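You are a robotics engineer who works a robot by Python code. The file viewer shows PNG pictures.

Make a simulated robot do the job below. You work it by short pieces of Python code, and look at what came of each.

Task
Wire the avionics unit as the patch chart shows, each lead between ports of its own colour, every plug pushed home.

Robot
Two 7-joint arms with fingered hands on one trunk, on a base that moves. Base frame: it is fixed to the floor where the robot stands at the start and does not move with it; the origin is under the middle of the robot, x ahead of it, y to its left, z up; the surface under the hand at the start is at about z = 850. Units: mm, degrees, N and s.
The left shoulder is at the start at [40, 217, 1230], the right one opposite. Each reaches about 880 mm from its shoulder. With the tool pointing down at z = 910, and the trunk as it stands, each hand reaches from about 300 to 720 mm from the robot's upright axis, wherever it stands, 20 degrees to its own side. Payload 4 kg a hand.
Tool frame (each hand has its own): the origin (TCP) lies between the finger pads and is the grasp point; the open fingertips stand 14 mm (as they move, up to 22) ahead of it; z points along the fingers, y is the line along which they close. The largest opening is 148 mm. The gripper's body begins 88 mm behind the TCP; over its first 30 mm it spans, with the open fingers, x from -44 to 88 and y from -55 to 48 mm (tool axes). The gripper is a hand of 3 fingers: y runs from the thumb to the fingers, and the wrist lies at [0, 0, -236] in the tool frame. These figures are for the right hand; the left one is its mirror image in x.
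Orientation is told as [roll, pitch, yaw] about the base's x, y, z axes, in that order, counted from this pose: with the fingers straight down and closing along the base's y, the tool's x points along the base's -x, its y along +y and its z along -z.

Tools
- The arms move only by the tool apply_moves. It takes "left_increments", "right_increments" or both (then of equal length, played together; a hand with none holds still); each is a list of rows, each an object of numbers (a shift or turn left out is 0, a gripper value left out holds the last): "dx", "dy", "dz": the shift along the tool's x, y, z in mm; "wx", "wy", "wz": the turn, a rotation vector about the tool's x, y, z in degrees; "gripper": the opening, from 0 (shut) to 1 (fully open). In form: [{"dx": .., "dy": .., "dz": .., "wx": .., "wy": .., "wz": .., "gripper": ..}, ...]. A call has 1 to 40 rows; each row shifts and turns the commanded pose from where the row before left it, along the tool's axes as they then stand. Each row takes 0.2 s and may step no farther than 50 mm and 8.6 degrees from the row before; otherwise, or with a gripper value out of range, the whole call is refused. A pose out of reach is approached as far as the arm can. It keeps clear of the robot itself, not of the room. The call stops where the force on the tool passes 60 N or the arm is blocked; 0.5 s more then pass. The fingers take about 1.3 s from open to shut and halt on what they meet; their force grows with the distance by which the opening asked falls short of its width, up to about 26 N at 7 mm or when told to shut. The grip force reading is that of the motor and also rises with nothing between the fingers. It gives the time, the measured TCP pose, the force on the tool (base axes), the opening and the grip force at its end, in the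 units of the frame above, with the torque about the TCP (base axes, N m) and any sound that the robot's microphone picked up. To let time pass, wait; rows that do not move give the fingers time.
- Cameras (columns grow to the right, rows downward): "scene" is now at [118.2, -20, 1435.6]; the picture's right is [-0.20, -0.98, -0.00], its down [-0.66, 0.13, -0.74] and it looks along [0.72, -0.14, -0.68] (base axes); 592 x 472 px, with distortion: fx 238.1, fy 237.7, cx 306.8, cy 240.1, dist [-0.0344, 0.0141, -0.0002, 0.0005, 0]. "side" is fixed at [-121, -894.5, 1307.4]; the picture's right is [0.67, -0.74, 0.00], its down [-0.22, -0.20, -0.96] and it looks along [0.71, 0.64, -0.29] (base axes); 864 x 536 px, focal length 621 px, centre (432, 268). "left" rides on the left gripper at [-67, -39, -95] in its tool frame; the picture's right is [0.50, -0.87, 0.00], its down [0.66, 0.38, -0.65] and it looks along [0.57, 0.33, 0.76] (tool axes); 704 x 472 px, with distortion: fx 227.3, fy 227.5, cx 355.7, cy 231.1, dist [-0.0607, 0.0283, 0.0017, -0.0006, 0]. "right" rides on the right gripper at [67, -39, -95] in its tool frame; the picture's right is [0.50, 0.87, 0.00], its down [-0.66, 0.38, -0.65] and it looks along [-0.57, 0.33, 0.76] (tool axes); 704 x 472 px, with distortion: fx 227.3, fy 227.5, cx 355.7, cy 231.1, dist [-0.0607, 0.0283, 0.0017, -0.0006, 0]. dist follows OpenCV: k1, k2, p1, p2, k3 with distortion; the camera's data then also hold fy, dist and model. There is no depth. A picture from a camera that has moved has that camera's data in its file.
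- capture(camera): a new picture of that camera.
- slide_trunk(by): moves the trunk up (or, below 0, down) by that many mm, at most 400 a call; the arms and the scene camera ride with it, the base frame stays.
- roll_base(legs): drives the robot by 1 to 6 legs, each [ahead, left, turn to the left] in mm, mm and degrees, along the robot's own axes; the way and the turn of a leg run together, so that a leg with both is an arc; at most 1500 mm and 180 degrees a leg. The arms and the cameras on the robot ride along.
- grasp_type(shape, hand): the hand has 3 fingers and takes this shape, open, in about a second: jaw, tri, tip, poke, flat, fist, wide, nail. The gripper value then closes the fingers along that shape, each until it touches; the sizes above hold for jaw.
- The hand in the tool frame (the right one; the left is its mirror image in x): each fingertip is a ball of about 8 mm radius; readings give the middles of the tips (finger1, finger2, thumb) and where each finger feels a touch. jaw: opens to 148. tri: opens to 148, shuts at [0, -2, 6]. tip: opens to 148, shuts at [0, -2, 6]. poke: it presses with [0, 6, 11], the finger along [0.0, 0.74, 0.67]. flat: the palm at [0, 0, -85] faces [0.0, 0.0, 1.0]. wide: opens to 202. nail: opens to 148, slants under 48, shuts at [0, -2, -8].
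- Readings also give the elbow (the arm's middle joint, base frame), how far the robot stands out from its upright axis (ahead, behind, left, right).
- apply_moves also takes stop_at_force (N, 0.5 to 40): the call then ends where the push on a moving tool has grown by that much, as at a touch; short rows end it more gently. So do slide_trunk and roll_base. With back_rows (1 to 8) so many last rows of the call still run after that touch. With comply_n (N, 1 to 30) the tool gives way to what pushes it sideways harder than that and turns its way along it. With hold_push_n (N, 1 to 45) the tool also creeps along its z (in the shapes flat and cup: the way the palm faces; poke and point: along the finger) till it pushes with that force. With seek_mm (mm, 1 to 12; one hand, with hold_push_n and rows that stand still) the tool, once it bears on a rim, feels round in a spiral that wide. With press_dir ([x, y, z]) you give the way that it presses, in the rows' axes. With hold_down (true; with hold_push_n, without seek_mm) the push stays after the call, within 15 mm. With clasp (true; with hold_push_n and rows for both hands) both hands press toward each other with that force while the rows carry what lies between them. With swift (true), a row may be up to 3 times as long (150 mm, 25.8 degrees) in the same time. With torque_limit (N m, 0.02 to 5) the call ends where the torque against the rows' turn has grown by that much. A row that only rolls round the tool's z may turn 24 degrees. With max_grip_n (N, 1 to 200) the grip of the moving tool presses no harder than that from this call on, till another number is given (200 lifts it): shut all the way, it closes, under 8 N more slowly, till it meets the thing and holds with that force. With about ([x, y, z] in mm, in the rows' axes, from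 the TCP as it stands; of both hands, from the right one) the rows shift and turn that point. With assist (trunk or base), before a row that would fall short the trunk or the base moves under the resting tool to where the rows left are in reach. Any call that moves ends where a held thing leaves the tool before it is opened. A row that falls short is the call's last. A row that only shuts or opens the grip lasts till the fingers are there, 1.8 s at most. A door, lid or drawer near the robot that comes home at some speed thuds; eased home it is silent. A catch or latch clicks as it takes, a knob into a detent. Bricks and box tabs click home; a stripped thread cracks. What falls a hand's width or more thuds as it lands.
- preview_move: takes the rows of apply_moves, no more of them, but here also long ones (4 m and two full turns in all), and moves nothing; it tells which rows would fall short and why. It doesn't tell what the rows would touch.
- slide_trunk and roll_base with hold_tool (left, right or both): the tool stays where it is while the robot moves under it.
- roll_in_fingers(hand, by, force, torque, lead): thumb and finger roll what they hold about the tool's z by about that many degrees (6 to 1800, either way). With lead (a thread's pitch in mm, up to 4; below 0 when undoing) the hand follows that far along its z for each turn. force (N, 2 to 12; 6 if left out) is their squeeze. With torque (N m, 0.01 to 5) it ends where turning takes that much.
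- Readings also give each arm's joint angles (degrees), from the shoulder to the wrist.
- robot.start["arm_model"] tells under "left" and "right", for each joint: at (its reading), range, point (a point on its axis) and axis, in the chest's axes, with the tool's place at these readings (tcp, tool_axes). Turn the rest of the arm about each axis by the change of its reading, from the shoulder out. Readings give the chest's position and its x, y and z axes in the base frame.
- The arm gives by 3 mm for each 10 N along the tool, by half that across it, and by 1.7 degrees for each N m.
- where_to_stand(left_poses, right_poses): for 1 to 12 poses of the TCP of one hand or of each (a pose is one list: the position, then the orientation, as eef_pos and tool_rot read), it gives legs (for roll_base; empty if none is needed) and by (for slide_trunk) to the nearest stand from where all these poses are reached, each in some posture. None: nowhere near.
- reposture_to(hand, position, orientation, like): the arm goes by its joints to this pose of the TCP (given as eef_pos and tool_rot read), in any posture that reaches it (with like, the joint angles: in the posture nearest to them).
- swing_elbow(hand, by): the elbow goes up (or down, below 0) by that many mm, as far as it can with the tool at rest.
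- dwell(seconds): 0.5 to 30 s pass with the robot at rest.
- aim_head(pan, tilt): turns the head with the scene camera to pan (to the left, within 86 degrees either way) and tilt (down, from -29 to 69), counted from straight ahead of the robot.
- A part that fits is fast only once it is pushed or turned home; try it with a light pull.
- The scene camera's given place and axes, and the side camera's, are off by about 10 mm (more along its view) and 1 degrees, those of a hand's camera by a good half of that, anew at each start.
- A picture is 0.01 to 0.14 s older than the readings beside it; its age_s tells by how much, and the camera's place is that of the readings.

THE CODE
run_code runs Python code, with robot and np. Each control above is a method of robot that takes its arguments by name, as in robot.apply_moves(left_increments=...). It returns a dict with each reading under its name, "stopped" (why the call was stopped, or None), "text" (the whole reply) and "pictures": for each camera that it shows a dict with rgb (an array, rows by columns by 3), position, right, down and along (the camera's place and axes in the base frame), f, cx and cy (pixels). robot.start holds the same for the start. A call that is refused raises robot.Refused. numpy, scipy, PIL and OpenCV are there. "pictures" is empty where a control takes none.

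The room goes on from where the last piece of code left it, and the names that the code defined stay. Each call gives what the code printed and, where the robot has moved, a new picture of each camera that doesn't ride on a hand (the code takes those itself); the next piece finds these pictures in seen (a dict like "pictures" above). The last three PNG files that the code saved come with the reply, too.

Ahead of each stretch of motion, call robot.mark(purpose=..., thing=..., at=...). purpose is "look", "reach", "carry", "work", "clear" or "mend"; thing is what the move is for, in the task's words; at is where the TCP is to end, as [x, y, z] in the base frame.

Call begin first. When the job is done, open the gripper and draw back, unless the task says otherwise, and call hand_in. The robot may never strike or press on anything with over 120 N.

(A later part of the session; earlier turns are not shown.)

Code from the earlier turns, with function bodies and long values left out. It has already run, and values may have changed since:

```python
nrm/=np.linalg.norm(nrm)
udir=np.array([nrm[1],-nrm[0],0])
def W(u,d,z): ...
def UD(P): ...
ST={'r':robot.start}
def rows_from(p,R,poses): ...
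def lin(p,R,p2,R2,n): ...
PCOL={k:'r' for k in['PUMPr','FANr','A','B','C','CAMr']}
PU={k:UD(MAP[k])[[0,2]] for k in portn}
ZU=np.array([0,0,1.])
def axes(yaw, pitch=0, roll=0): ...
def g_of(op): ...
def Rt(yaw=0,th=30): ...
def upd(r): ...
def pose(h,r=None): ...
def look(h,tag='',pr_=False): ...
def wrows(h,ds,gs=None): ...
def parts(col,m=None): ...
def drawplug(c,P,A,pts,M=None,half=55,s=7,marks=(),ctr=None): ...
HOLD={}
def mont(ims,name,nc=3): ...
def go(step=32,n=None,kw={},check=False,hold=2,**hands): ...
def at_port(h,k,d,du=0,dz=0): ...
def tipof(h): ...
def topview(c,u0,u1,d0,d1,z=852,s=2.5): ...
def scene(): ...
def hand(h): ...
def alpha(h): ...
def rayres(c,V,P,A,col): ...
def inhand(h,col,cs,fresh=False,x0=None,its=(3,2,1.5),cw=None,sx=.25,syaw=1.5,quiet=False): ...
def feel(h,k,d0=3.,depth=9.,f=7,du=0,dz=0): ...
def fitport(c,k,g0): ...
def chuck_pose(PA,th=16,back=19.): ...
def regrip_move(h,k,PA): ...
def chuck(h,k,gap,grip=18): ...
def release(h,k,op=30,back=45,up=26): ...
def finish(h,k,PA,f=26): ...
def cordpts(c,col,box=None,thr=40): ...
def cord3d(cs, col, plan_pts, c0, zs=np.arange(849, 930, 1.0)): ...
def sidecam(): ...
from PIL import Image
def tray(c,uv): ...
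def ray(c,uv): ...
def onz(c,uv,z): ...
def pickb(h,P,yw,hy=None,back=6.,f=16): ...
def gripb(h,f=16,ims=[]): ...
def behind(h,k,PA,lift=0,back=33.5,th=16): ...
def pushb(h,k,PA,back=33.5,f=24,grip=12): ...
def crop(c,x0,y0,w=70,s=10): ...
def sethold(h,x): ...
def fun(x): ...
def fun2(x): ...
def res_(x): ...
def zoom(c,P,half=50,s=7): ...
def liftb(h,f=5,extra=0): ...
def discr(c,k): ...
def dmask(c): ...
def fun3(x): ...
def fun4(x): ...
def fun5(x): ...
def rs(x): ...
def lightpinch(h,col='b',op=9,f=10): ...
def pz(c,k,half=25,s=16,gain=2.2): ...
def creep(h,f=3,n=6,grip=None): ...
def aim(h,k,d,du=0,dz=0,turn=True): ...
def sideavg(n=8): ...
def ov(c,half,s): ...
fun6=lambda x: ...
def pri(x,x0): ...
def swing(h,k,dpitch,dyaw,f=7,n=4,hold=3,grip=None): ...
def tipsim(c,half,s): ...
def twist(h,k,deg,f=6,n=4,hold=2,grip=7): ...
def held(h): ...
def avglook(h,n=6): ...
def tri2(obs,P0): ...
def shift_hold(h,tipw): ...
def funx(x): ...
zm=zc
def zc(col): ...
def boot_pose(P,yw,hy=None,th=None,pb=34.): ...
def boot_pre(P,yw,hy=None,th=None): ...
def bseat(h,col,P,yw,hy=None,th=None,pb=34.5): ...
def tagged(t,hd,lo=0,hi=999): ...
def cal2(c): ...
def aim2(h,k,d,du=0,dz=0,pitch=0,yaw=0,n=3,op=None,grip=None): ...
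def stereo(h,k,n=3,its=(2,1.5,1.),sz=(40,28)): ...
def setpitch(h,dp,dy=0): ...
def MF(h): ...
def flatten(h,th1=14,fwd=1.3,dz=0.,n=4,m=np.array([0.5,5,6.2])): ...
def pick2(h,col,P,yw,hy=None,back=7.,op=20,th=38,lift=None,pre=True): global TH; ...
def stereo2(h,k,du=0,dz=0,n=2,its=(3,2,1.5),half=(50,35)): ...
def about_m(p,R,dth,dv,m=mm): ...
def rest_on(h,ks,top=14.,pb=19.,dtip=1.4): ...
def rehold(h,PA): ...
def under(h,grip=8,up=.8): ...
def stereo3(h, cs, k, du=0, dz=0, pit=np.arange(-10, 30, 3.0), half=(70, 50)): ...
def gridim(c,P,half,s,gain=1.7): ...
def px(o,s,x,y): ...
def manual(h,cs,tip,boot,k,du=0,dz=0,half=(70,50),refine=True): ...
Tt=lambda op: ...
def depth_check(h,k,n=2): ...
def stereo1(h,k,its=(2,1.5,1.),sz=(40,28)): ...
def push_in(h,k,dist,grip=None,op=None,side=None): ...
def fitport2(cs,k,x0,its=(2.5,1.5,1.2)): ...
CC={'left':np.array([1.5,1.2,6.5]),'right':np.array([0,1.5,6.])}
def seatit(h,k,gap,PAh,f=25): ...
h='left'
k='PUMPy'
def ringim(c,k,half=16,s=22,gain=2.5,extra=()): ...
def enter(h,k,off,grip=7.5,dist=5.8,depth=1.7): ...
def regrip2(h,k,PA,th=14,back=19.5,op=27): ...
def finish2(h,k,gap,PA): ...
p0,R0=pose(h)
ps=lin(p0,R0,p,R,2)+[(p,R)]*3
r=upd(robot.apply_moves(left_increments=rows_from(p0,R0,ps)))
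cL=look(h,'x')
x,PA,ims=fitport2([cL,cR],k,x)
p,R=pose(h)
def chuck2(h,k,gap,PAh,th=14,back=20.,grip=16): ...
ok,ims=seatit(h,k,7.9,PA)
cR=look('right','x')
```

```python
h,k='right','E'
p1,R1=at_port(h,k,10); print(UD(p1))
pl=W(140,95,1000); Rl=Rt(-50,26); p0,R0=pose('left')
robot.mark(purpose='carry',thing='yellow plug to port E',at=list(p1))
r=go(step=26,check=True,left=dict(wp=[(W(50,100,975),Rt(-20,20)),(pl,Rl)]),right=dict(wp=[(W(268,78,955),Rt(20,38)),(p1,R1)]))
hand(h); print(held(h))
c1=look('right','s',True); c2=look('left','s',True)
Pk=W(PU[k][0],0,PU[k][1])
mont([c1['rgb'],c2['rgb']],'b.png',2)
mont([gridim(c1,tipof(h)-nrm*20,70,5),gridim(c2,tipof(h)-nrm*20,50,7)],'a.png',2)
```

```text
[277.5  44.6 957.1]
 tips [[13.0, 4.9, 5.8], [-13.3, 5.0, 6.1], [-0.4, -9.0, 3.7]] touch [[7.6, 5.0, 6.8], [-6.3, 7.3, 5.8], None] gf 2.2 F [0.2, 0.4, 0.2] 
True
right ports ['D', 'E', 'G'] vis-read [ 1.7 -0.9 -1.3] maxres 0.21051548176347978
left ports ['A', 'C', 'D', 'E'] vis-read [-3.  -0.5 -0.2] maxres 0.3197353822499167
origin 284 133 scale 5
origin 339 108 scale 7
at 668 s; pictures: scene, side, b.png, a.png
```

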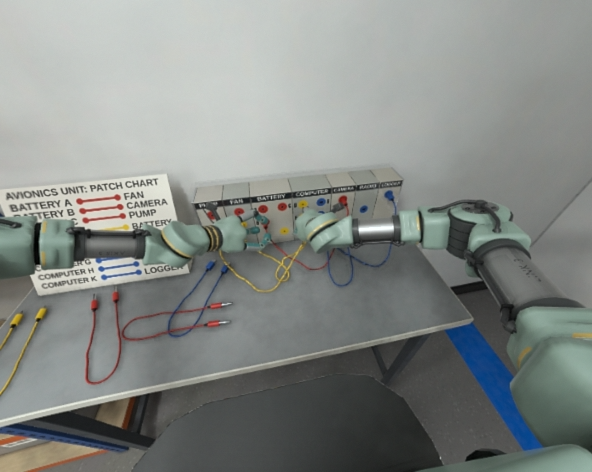

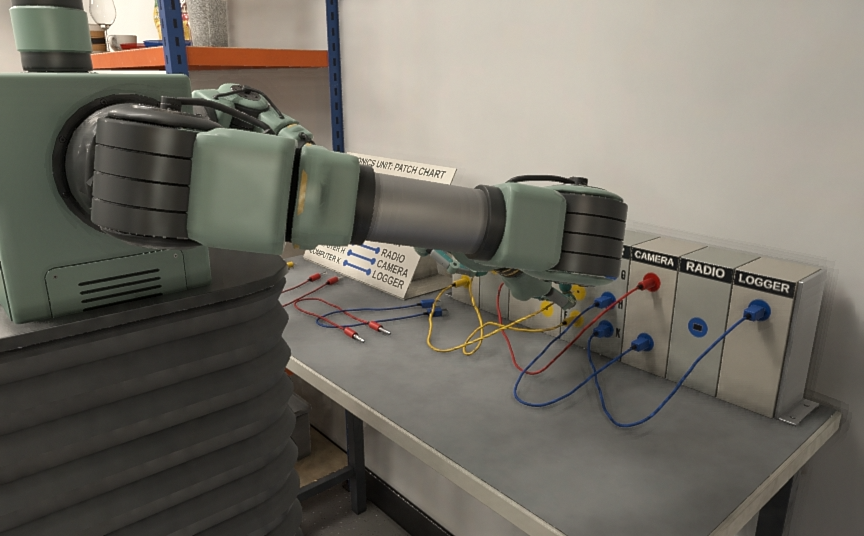

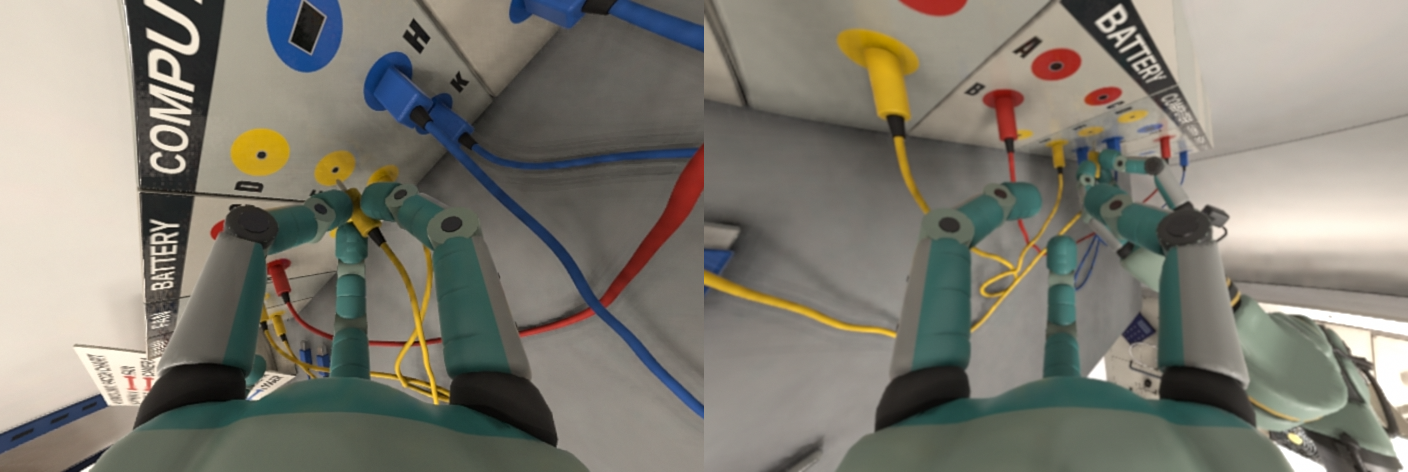

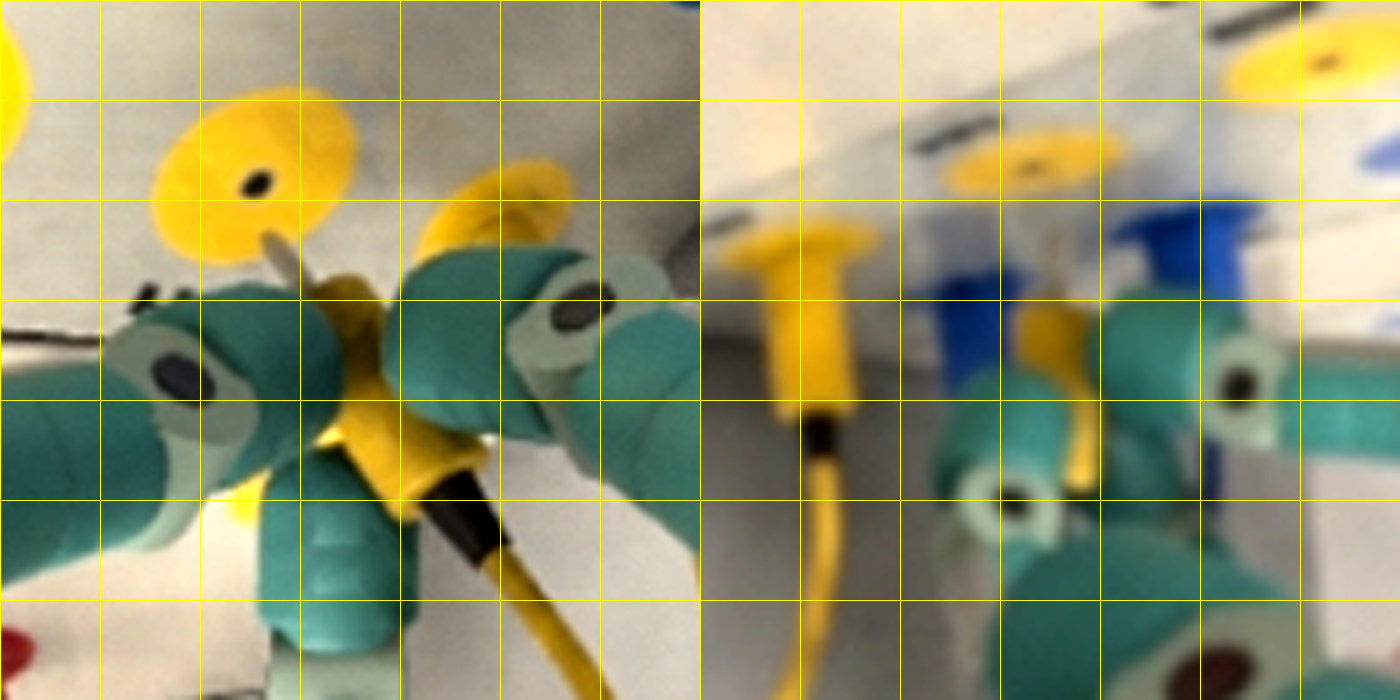

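```python
q,e=tri2([(c1,px((284,133),5,267,234)),(c2,px((339,108),7,357,232))],tipof(h)); O_=np.array([PU[k][0],0,PU[k][1]]); print('tri tip',UD(q)-O_,e)
inhand(h,'y',[c1]); alpha(h)
inhand(h,'y',[c1,c2],x0=HOLD[h]['x'],its=(2,1.5,1.),sx=2,syaw=3); alpha(h); print(UD(tipof(h))-O_)
p,R=pose(h); P=p+R@HOLD[h]['P']; A=R@HOLD[h]['A']
mont([drawplug(c_,P,A,parts('y'),half=hf,s=350//hf) for c_,hf in zip((c1,c2),(50,35))],'a.png',2)
```

```text
tri tip [-0.3 11.2  3.5] [ 0.3  0.3  0.4 -0.6]
right in tool [ 0.  -4.7 21.9 -1.8  1.5 -0. ] n [97] | tip udz [276.4  12.2 950.8] ypr [-0.   6.5 -0.3]
 tips from plug front (along, side, up) [-18.4  -0.4   2.7] thumb [-11.3   0.1  14.9] gap 26.3
right in tool [-0.5 -4.4 22.9 -2.2  2.1 -0. ] n [96, 44] | tip udz [275.9  11.5 950.2] ypr [-0.5  7.  -0.2]
 tips from plug front (along, side, up) [-18.9  -1.1   3.7] thumb [-11.7  -0.6  15.9] gap 26.3
[-0.9 11.5  3.1]
at 668 s; pictures: a.png
```

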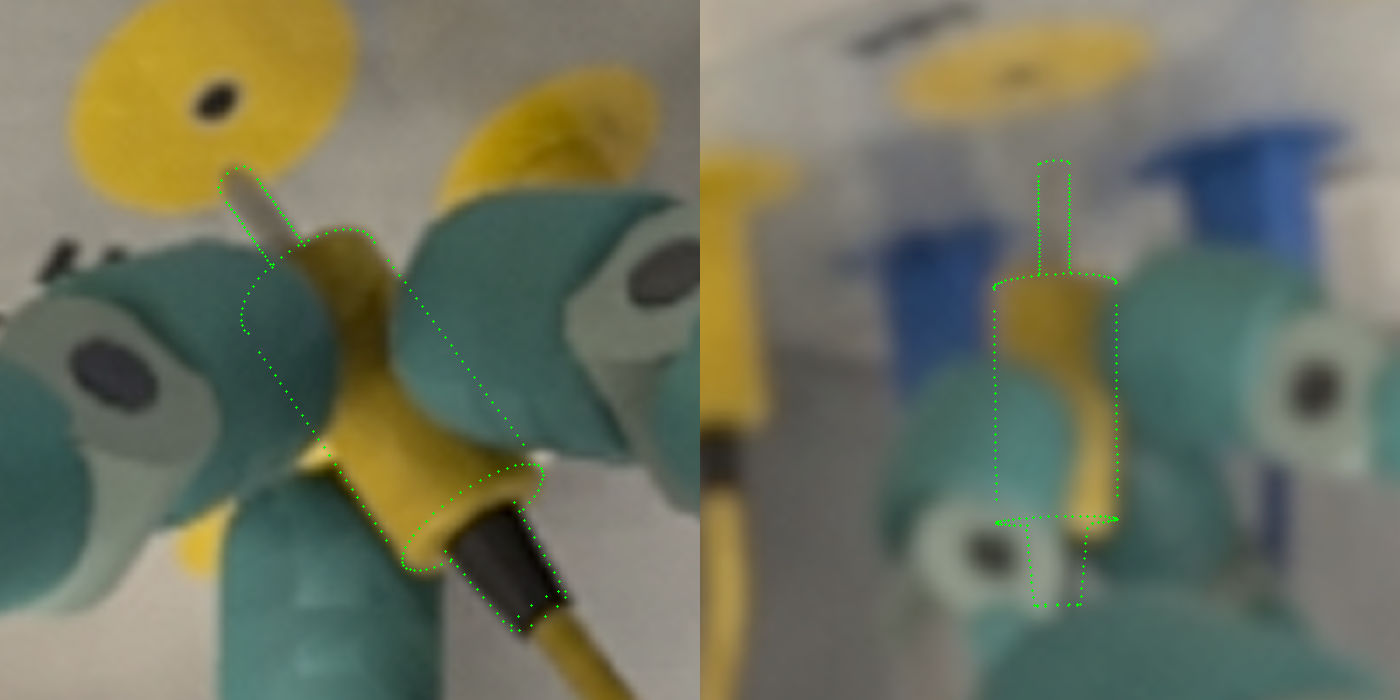

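```python
aim2(h,k,3.4,pitch=0,op=3,grip=6)
c1,c2=stereo1(h,k)
```

```text
tips [[13.0, 4.9, 5.8], [-12.3, 4.8, 5.1], [0.1, -7.7, 4.2]] touch [[6.9, 4.7, 6.7], [-7.7, 6.1, 7.0], [0.8, -3.2, 8.2]] gf 6.3 F [0.0, 0.0, -1.0] 
right in tool [-0.7 -3.7 23.5 -3.5  1.1 -0. ] n [90, 45] | tip udz [278.8   2.8 946.4] ypr [-1.3 -0.9  0.1]
 tips from plug front (along, side, up) [-19.3  -2.3   4.7] thumb [-12.4  -1.6  15.3] gap 25.3
tip-port [ 1.9  2.8 -0.7] F [-0.1 -0.   0.2]
origin 319 166 scale 20
origin 374 121 scale 29
at 669 s; pictures: scene, side, a.png
```

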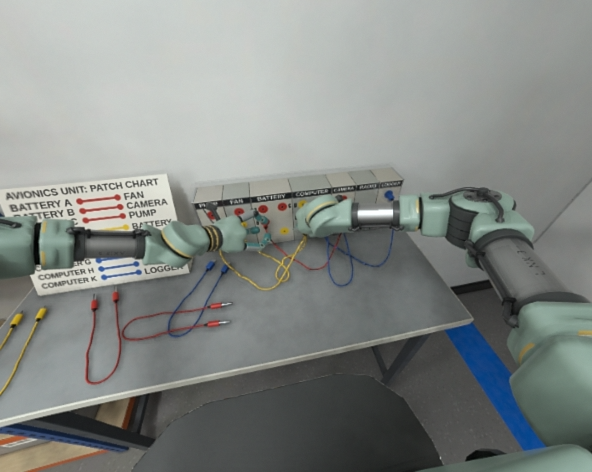

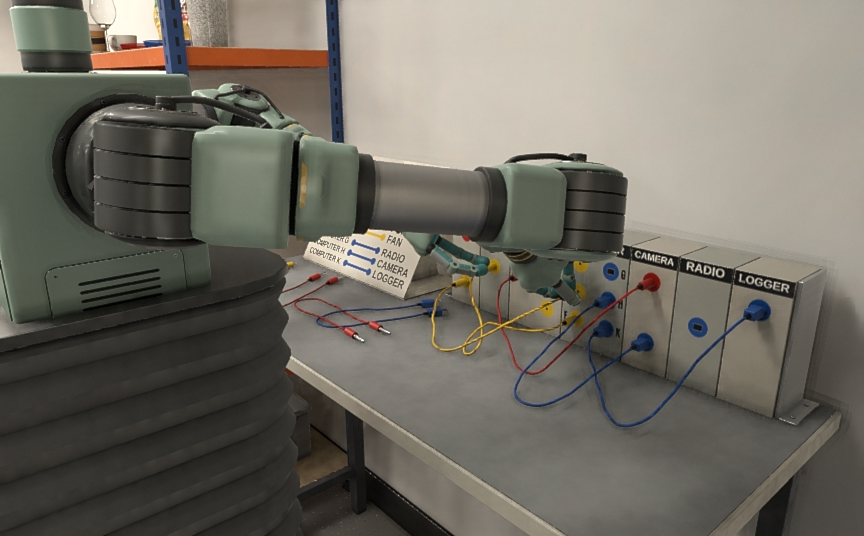

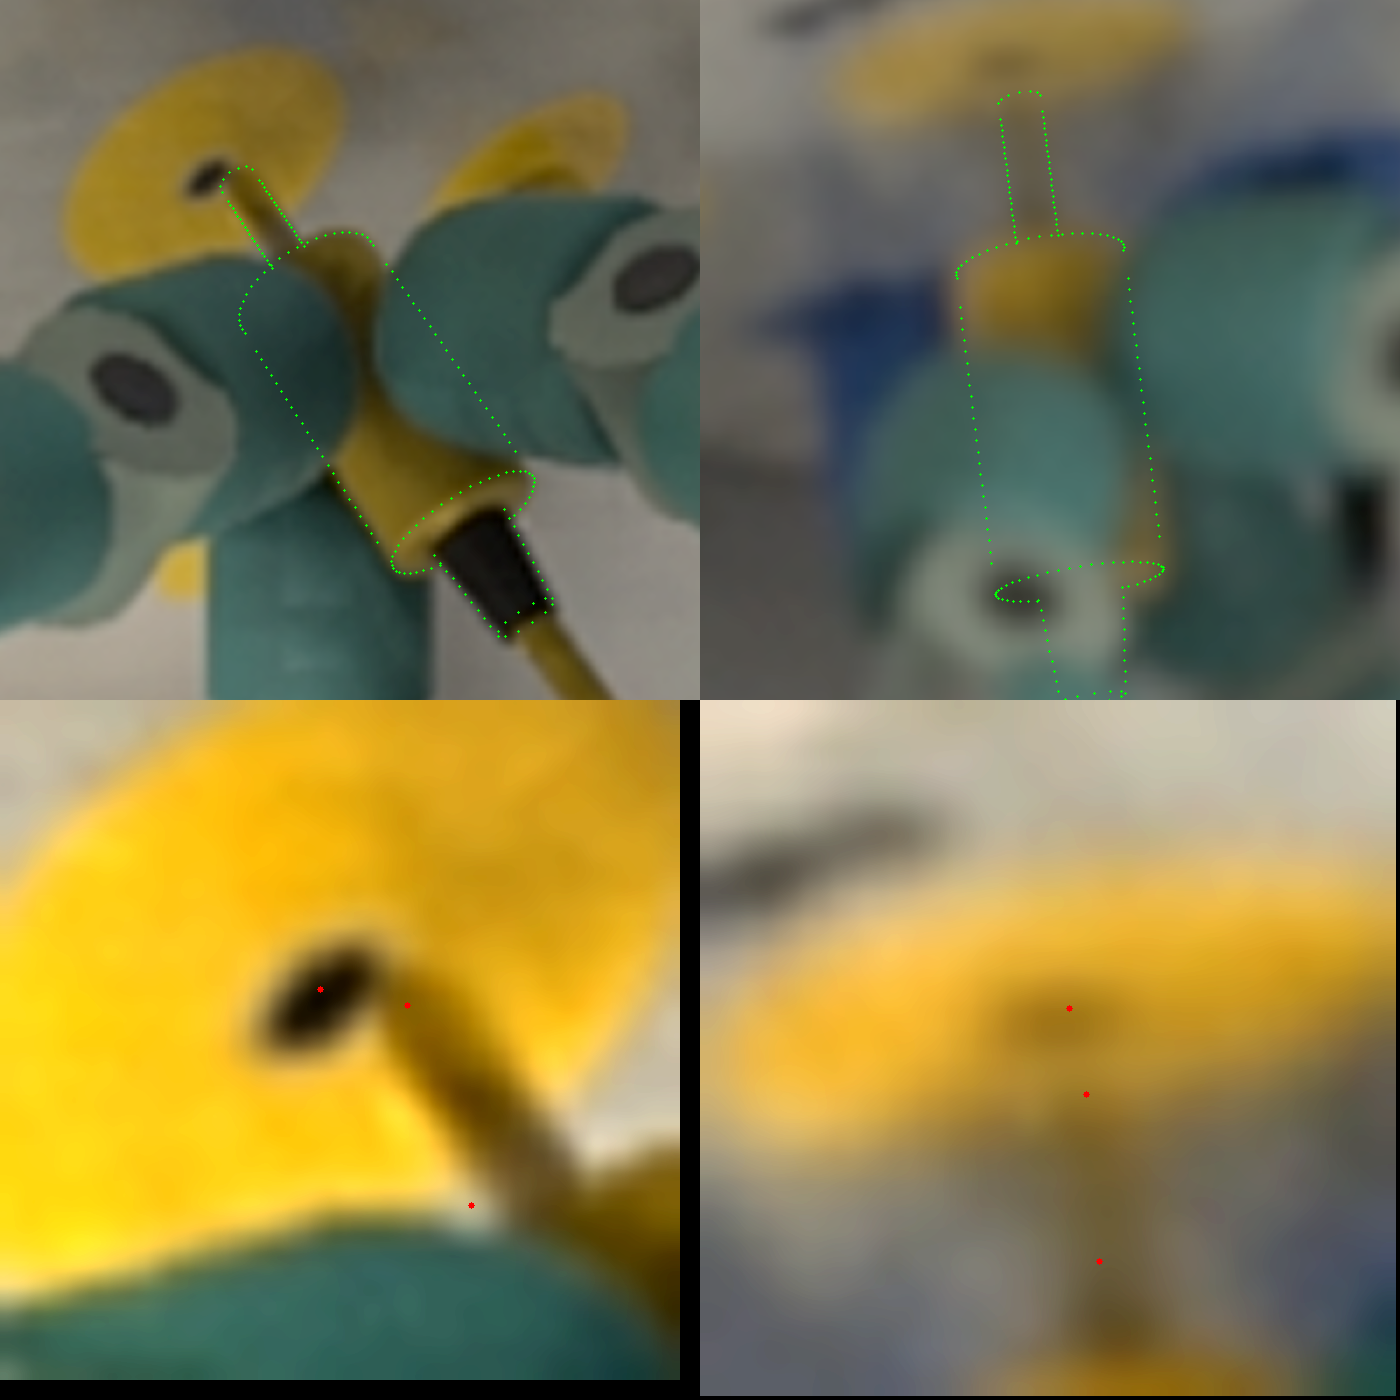

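```python
Pk=W(PU[k][0],0,PU[k][1])
qh,e=tri2([(c1,px((319,166),20,320,299)),(c2,px((374,121),29,358,320))],Pk); print(UD(qh)-O_,e)
qt,e=tri2([(c1,px((319,166),20,405,297)),(c2,px((374,121),29,392,397))],Pk); print(UD(qt)-O_,e, UD(qt)-UD(qh))
for c_ in (c1,c2):
    v=Pk-c_['position']; print(np.array([v@udir,-v@nrm,v[2]])/np.linalg.norm(v),np.linalg.norm(v))
```

```text
[-0.3  0.2 -0.2] [ 0.1  0.1  0.1 -0.2]
[ 2.2  2.8 -0.5] [ 0.1  0.   0.1 -0.1] [ 2.6  2.6 -0.4]
[-0.5 -0.6 -0.7] 153.44044279295318
[ 0.8 -0.3 -0.5] 285.9384875482273
at 669 s; pictures: none, as the robot has not moved
```

```python
ok=enter(h,k,[2.25,2.7,-0.5]); print(ok)
c1=look(h,'e'); c2=look('left','e')
x,PA,ims=fitport2([c1,c2],k,[9,0,1]); mont(ims,'a.png',2)
```

```text
mouth F [0.5 0.4 0.5]
 tips [[13.0, 4.9, 5.8], [-11.8, 5.1, 5.6], [0.1, -7.7, 4.2]] touch [[6.9, 4.4, 7.1], [-6.6, 6.0, 6.1], [0.9, -3.1, 8.4]] gf 6.0 F [0.6, -0.1, 0.1] 
pushed F [-0.   3.7  0. ]
 tips [[12.6, 5.4, 4.6], [-12.0, 5.5, 5.1], [-0.2, -6.9, 3.3]] touch [[7.1, 6.3, 7.6], [-5.8, 7.3, 6.2], [0.8, -1.4, 7.9]] gf 7.2 F [-2.7, -0.2, -0.4] 
True
in port E gap,yaw,pitch,du,dz [ 7.3 -6.1  7.4  0.  -0.1] n [88, 29] 15.9
at 672 s; pictures: scene, side, a.png
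```

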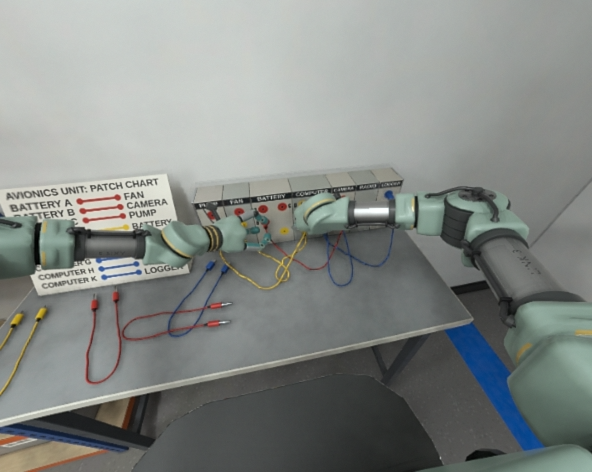

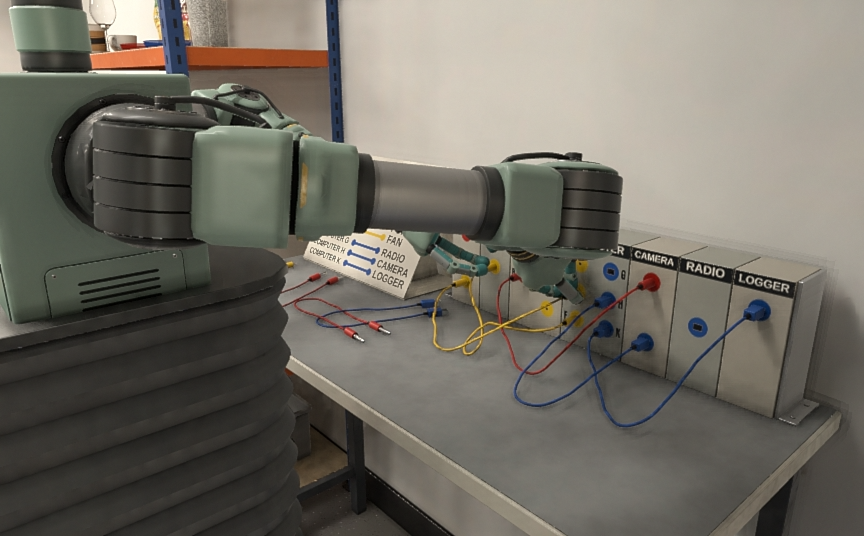

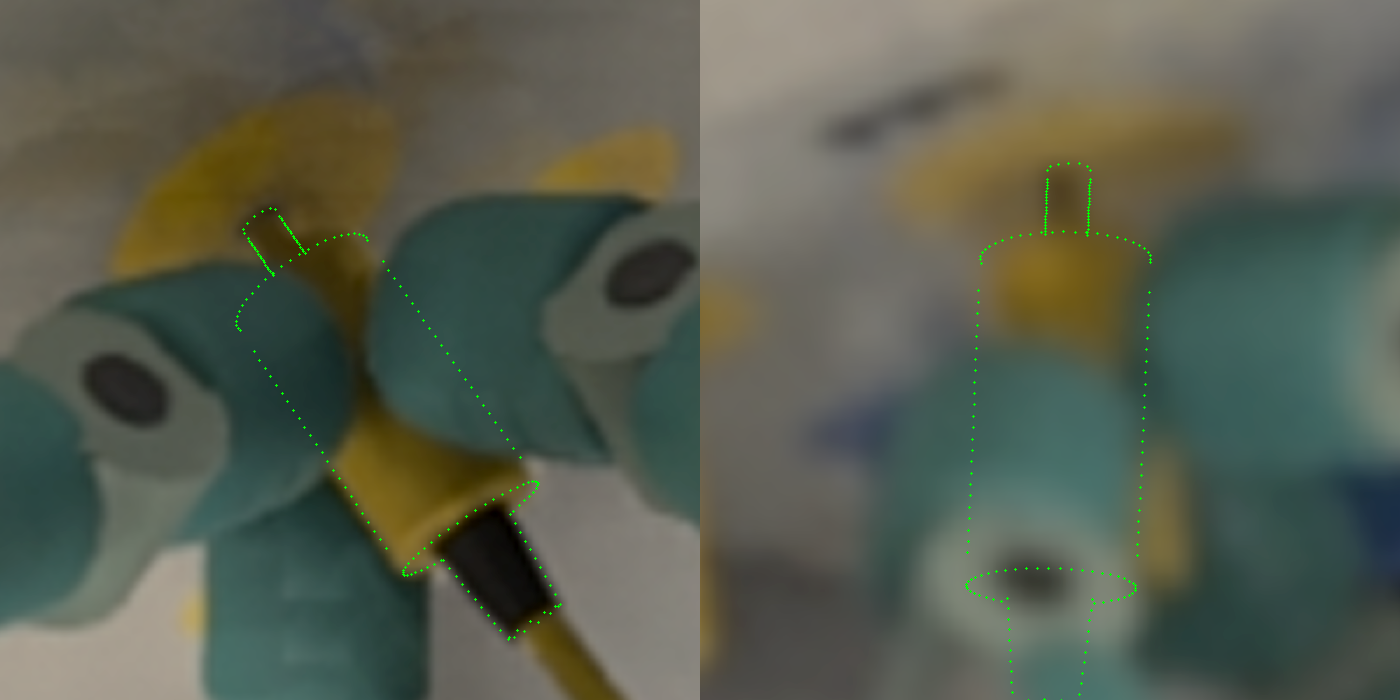

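```python
gap=8.0
x,PA2,im=regrip2(h,k,(Pk-nrm*gap-ZU*1.,axes(0,4))); hand(h); mont([im],'a.png',1)
```

```text
regrip [] [-0.4  0.   0.1] None
in port E gap,yaw,pitch,du,dz [ 7.  -2.5  4.2 -0.2  0.1] n 119
 chuck centre from plug front [-19.2  -1.2  -0.7]
 tips [[19.0, 11.9, 6.4], [-18.1, 10.5, 6.2], [0.0, -21.3, 5.9]] touch None gf 0.2 F [0.0, 0.4, 0.1]
at 675 s; pictures: scene, side, a.png
```

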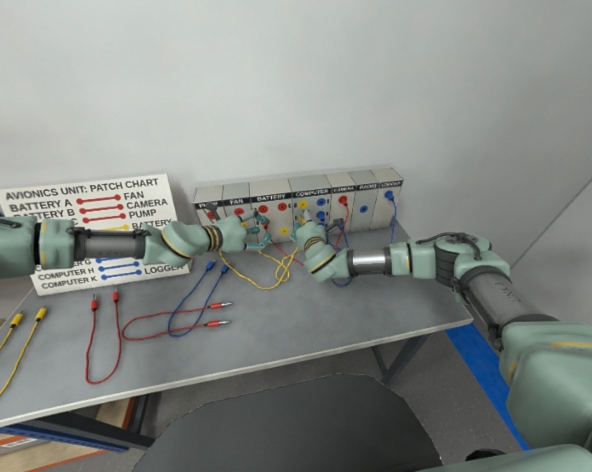

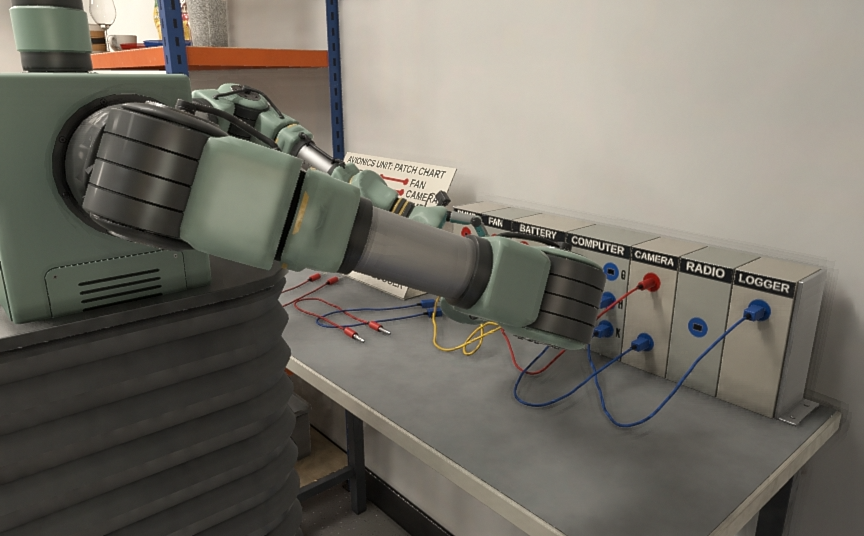

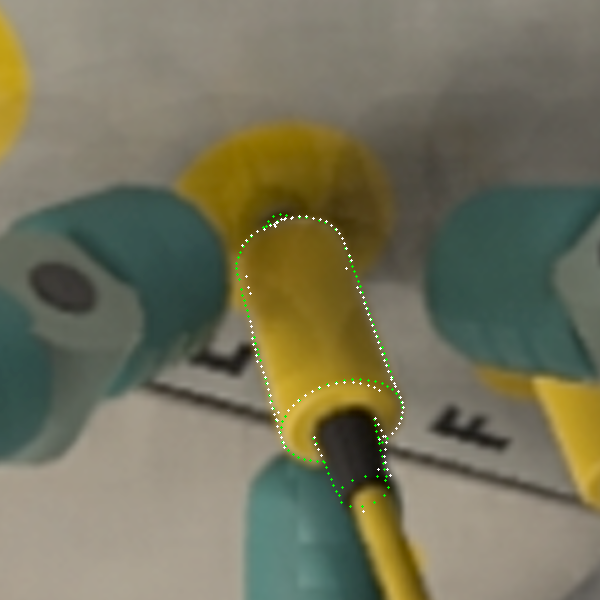

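```python
ok,ims=seatit(h,k,7.3,PA2); print(ok)
c2=look('left','e')
mont(ims+[zm(c2,Pk-nrm*15,30,10,1.5)],'a.png',2)
```

```text
tips [[12.3, 6.0, 6.3], [-10.2, 4.9, 5.7], [0.1, -12.4, 6.2]] touch [[6.9, 4.4, 6.2], [-5.6, 4.0, 5.4], [-0.4, -7.1, 6.7]] gf 10.7 F [0.8, -0.1, 0.0] 
F [-0.1 -2.  -0.5]
home t 678.3 F [ 1.3 23.8  4.4] tip d -15.5 ['heard: snap'] gf 25.9
pull F [-0.4 -4.2  0.7] went back 4.2 []
in port E gap,yaw,pitch,du,dz [ 2.5 -0.  -1.  -0.2  0.1] n 88
True
origin 357 114 scale 10
at 683 s; pictures: scene, side, a.png
```

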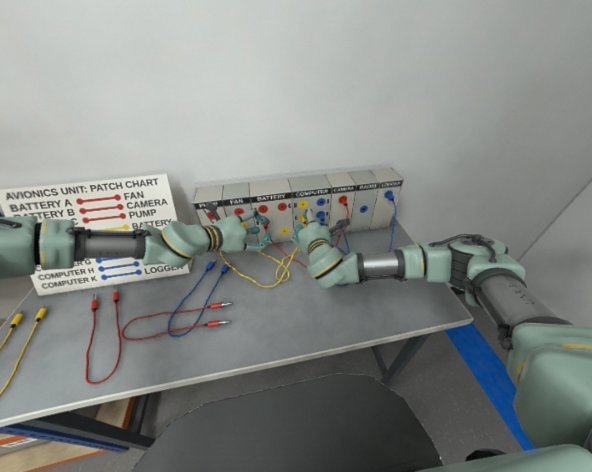

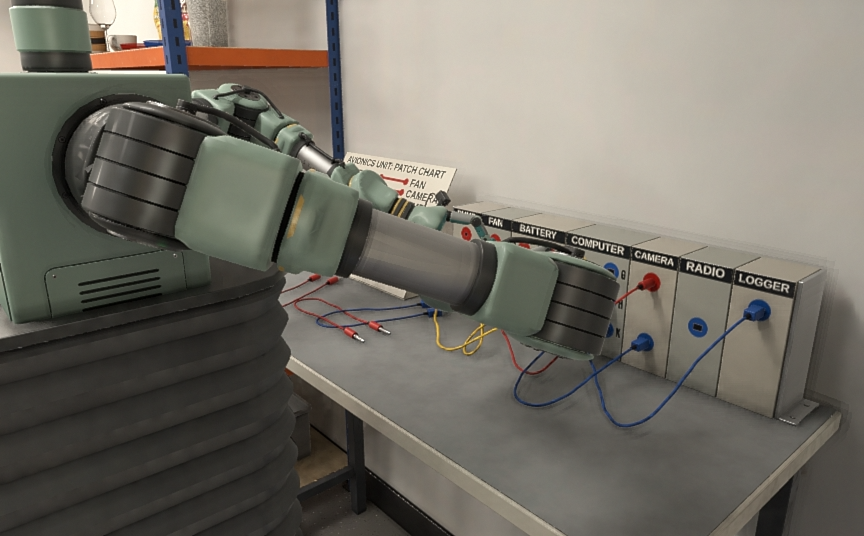

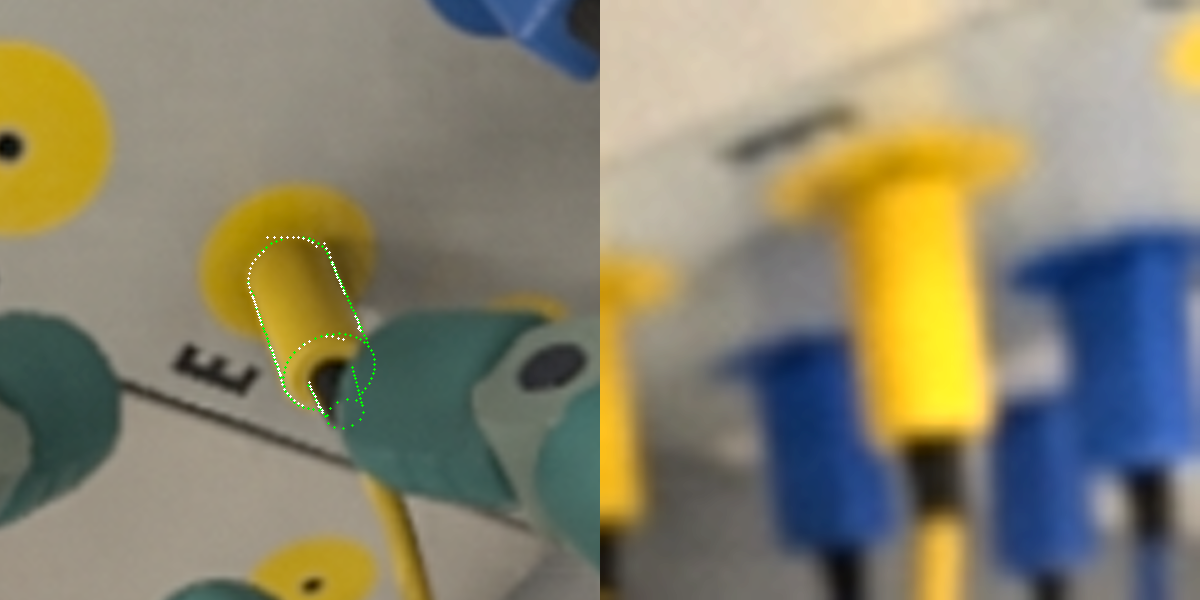

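```python
c1=avglook('right',3); c2=avglook('left',3)
for kk in ['E','F','B','FANy']:
    try: x,PA,ims=fitport2([c2] if kk!='E' else [c1,c2],kk,[1.5,0,0])
    except Exception as ex: print(kk,ex)
cs=scene(); sd=sidecam()
Image.fromarray(topview(cs,-600,400,-20,400,s=1.5)).save('a.png')
Image.fromarray(topview(sd,-600,400,-20,400,s=1.5)).save('b.png')
mont([c1['rgb'],c2['rgb']],'c.png',2)
```

```text
in port E gap,yaw,pitch,du,dz [ 2.8 -0.3 -0.5 -0.1  0.1] n [87, 98] 16.1
in port F gap,yaw,pitch,du,dz [ 2.   5.2  5.2 -0.1 -0.2] n [128] 8.6
in port B gap,yaw,pitch,du,dz [ 0.2  9.4 10.8  0.1 -0.1] n [103] 11.7
in port FANy gap,yaw,pitch,du,dz [ 1.6 -0.2 -2.1  0.1 -0.2] n [114] 20.5
at 683 s; pictures: a.png, b.png, c.png
```

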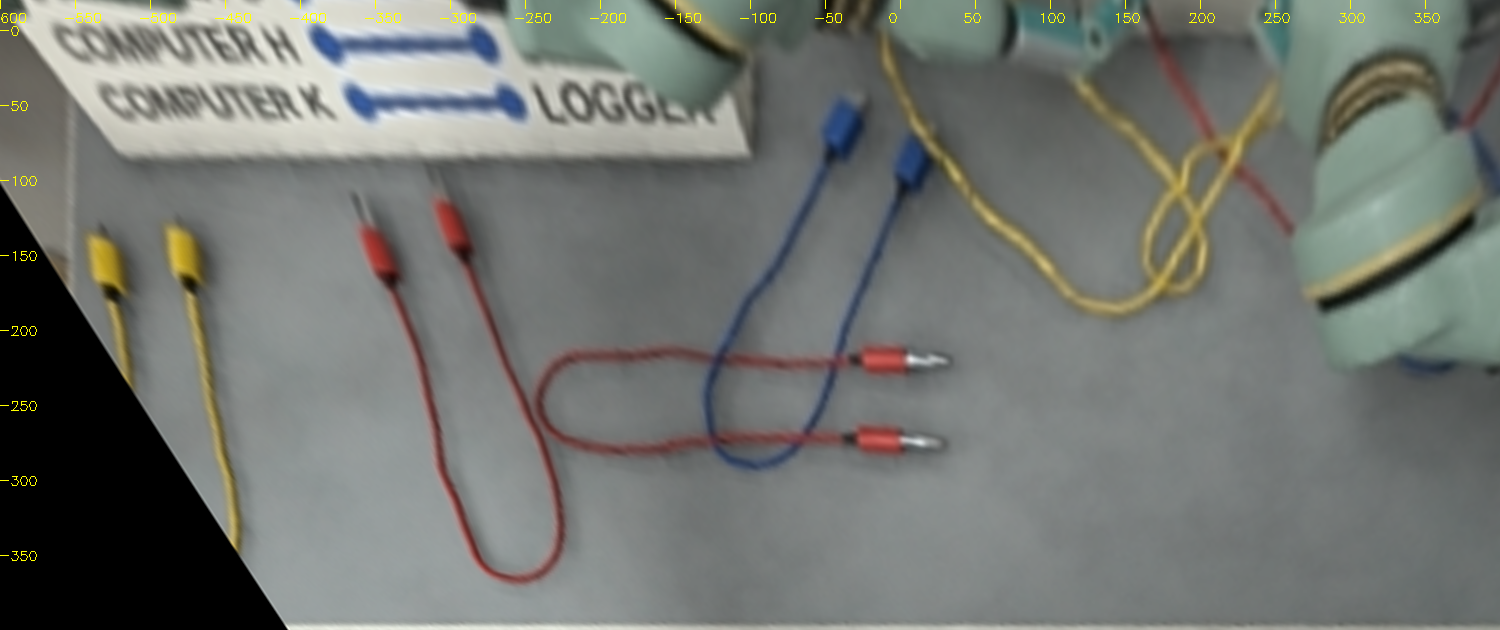

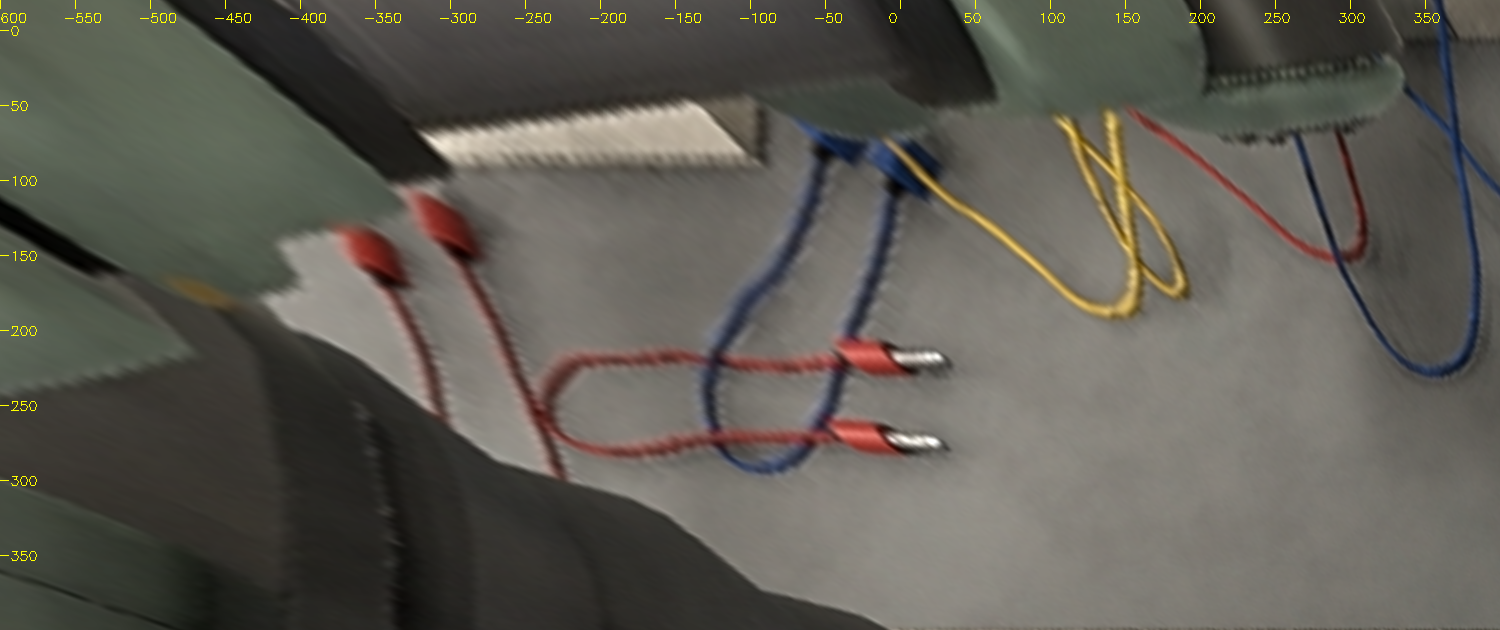

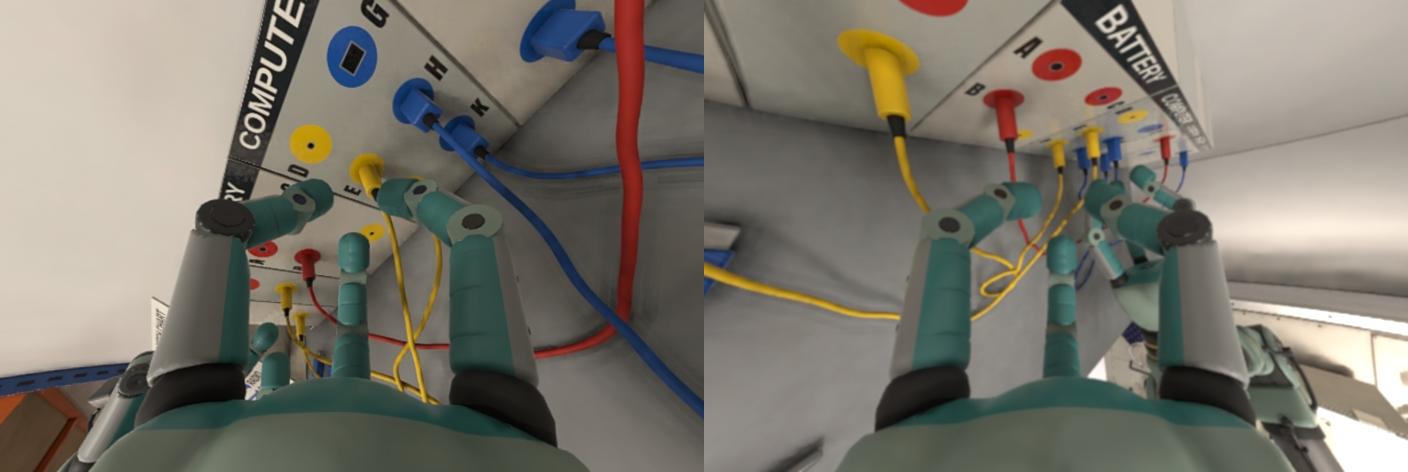

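```python
c1=avglook('right',8); c2=avglook('left',8)
ims=[]
for kk,c_,hf in [('E',c2,22),('F',c2,22),('FANy',c2,64),('E',c1,35)]:
    Pk=W(PU[kk][0],0,PU[kk][1]); pts=parts('y')
    ims.append(drawplug(c_,Pk-nrm*1.5,axes(0),[pts[0],pts[2]],None,half=hf,s=700//(2*hf)))
mont(ims,'a.png',2)
```

```text
at 683 s; pictures: a.png
```

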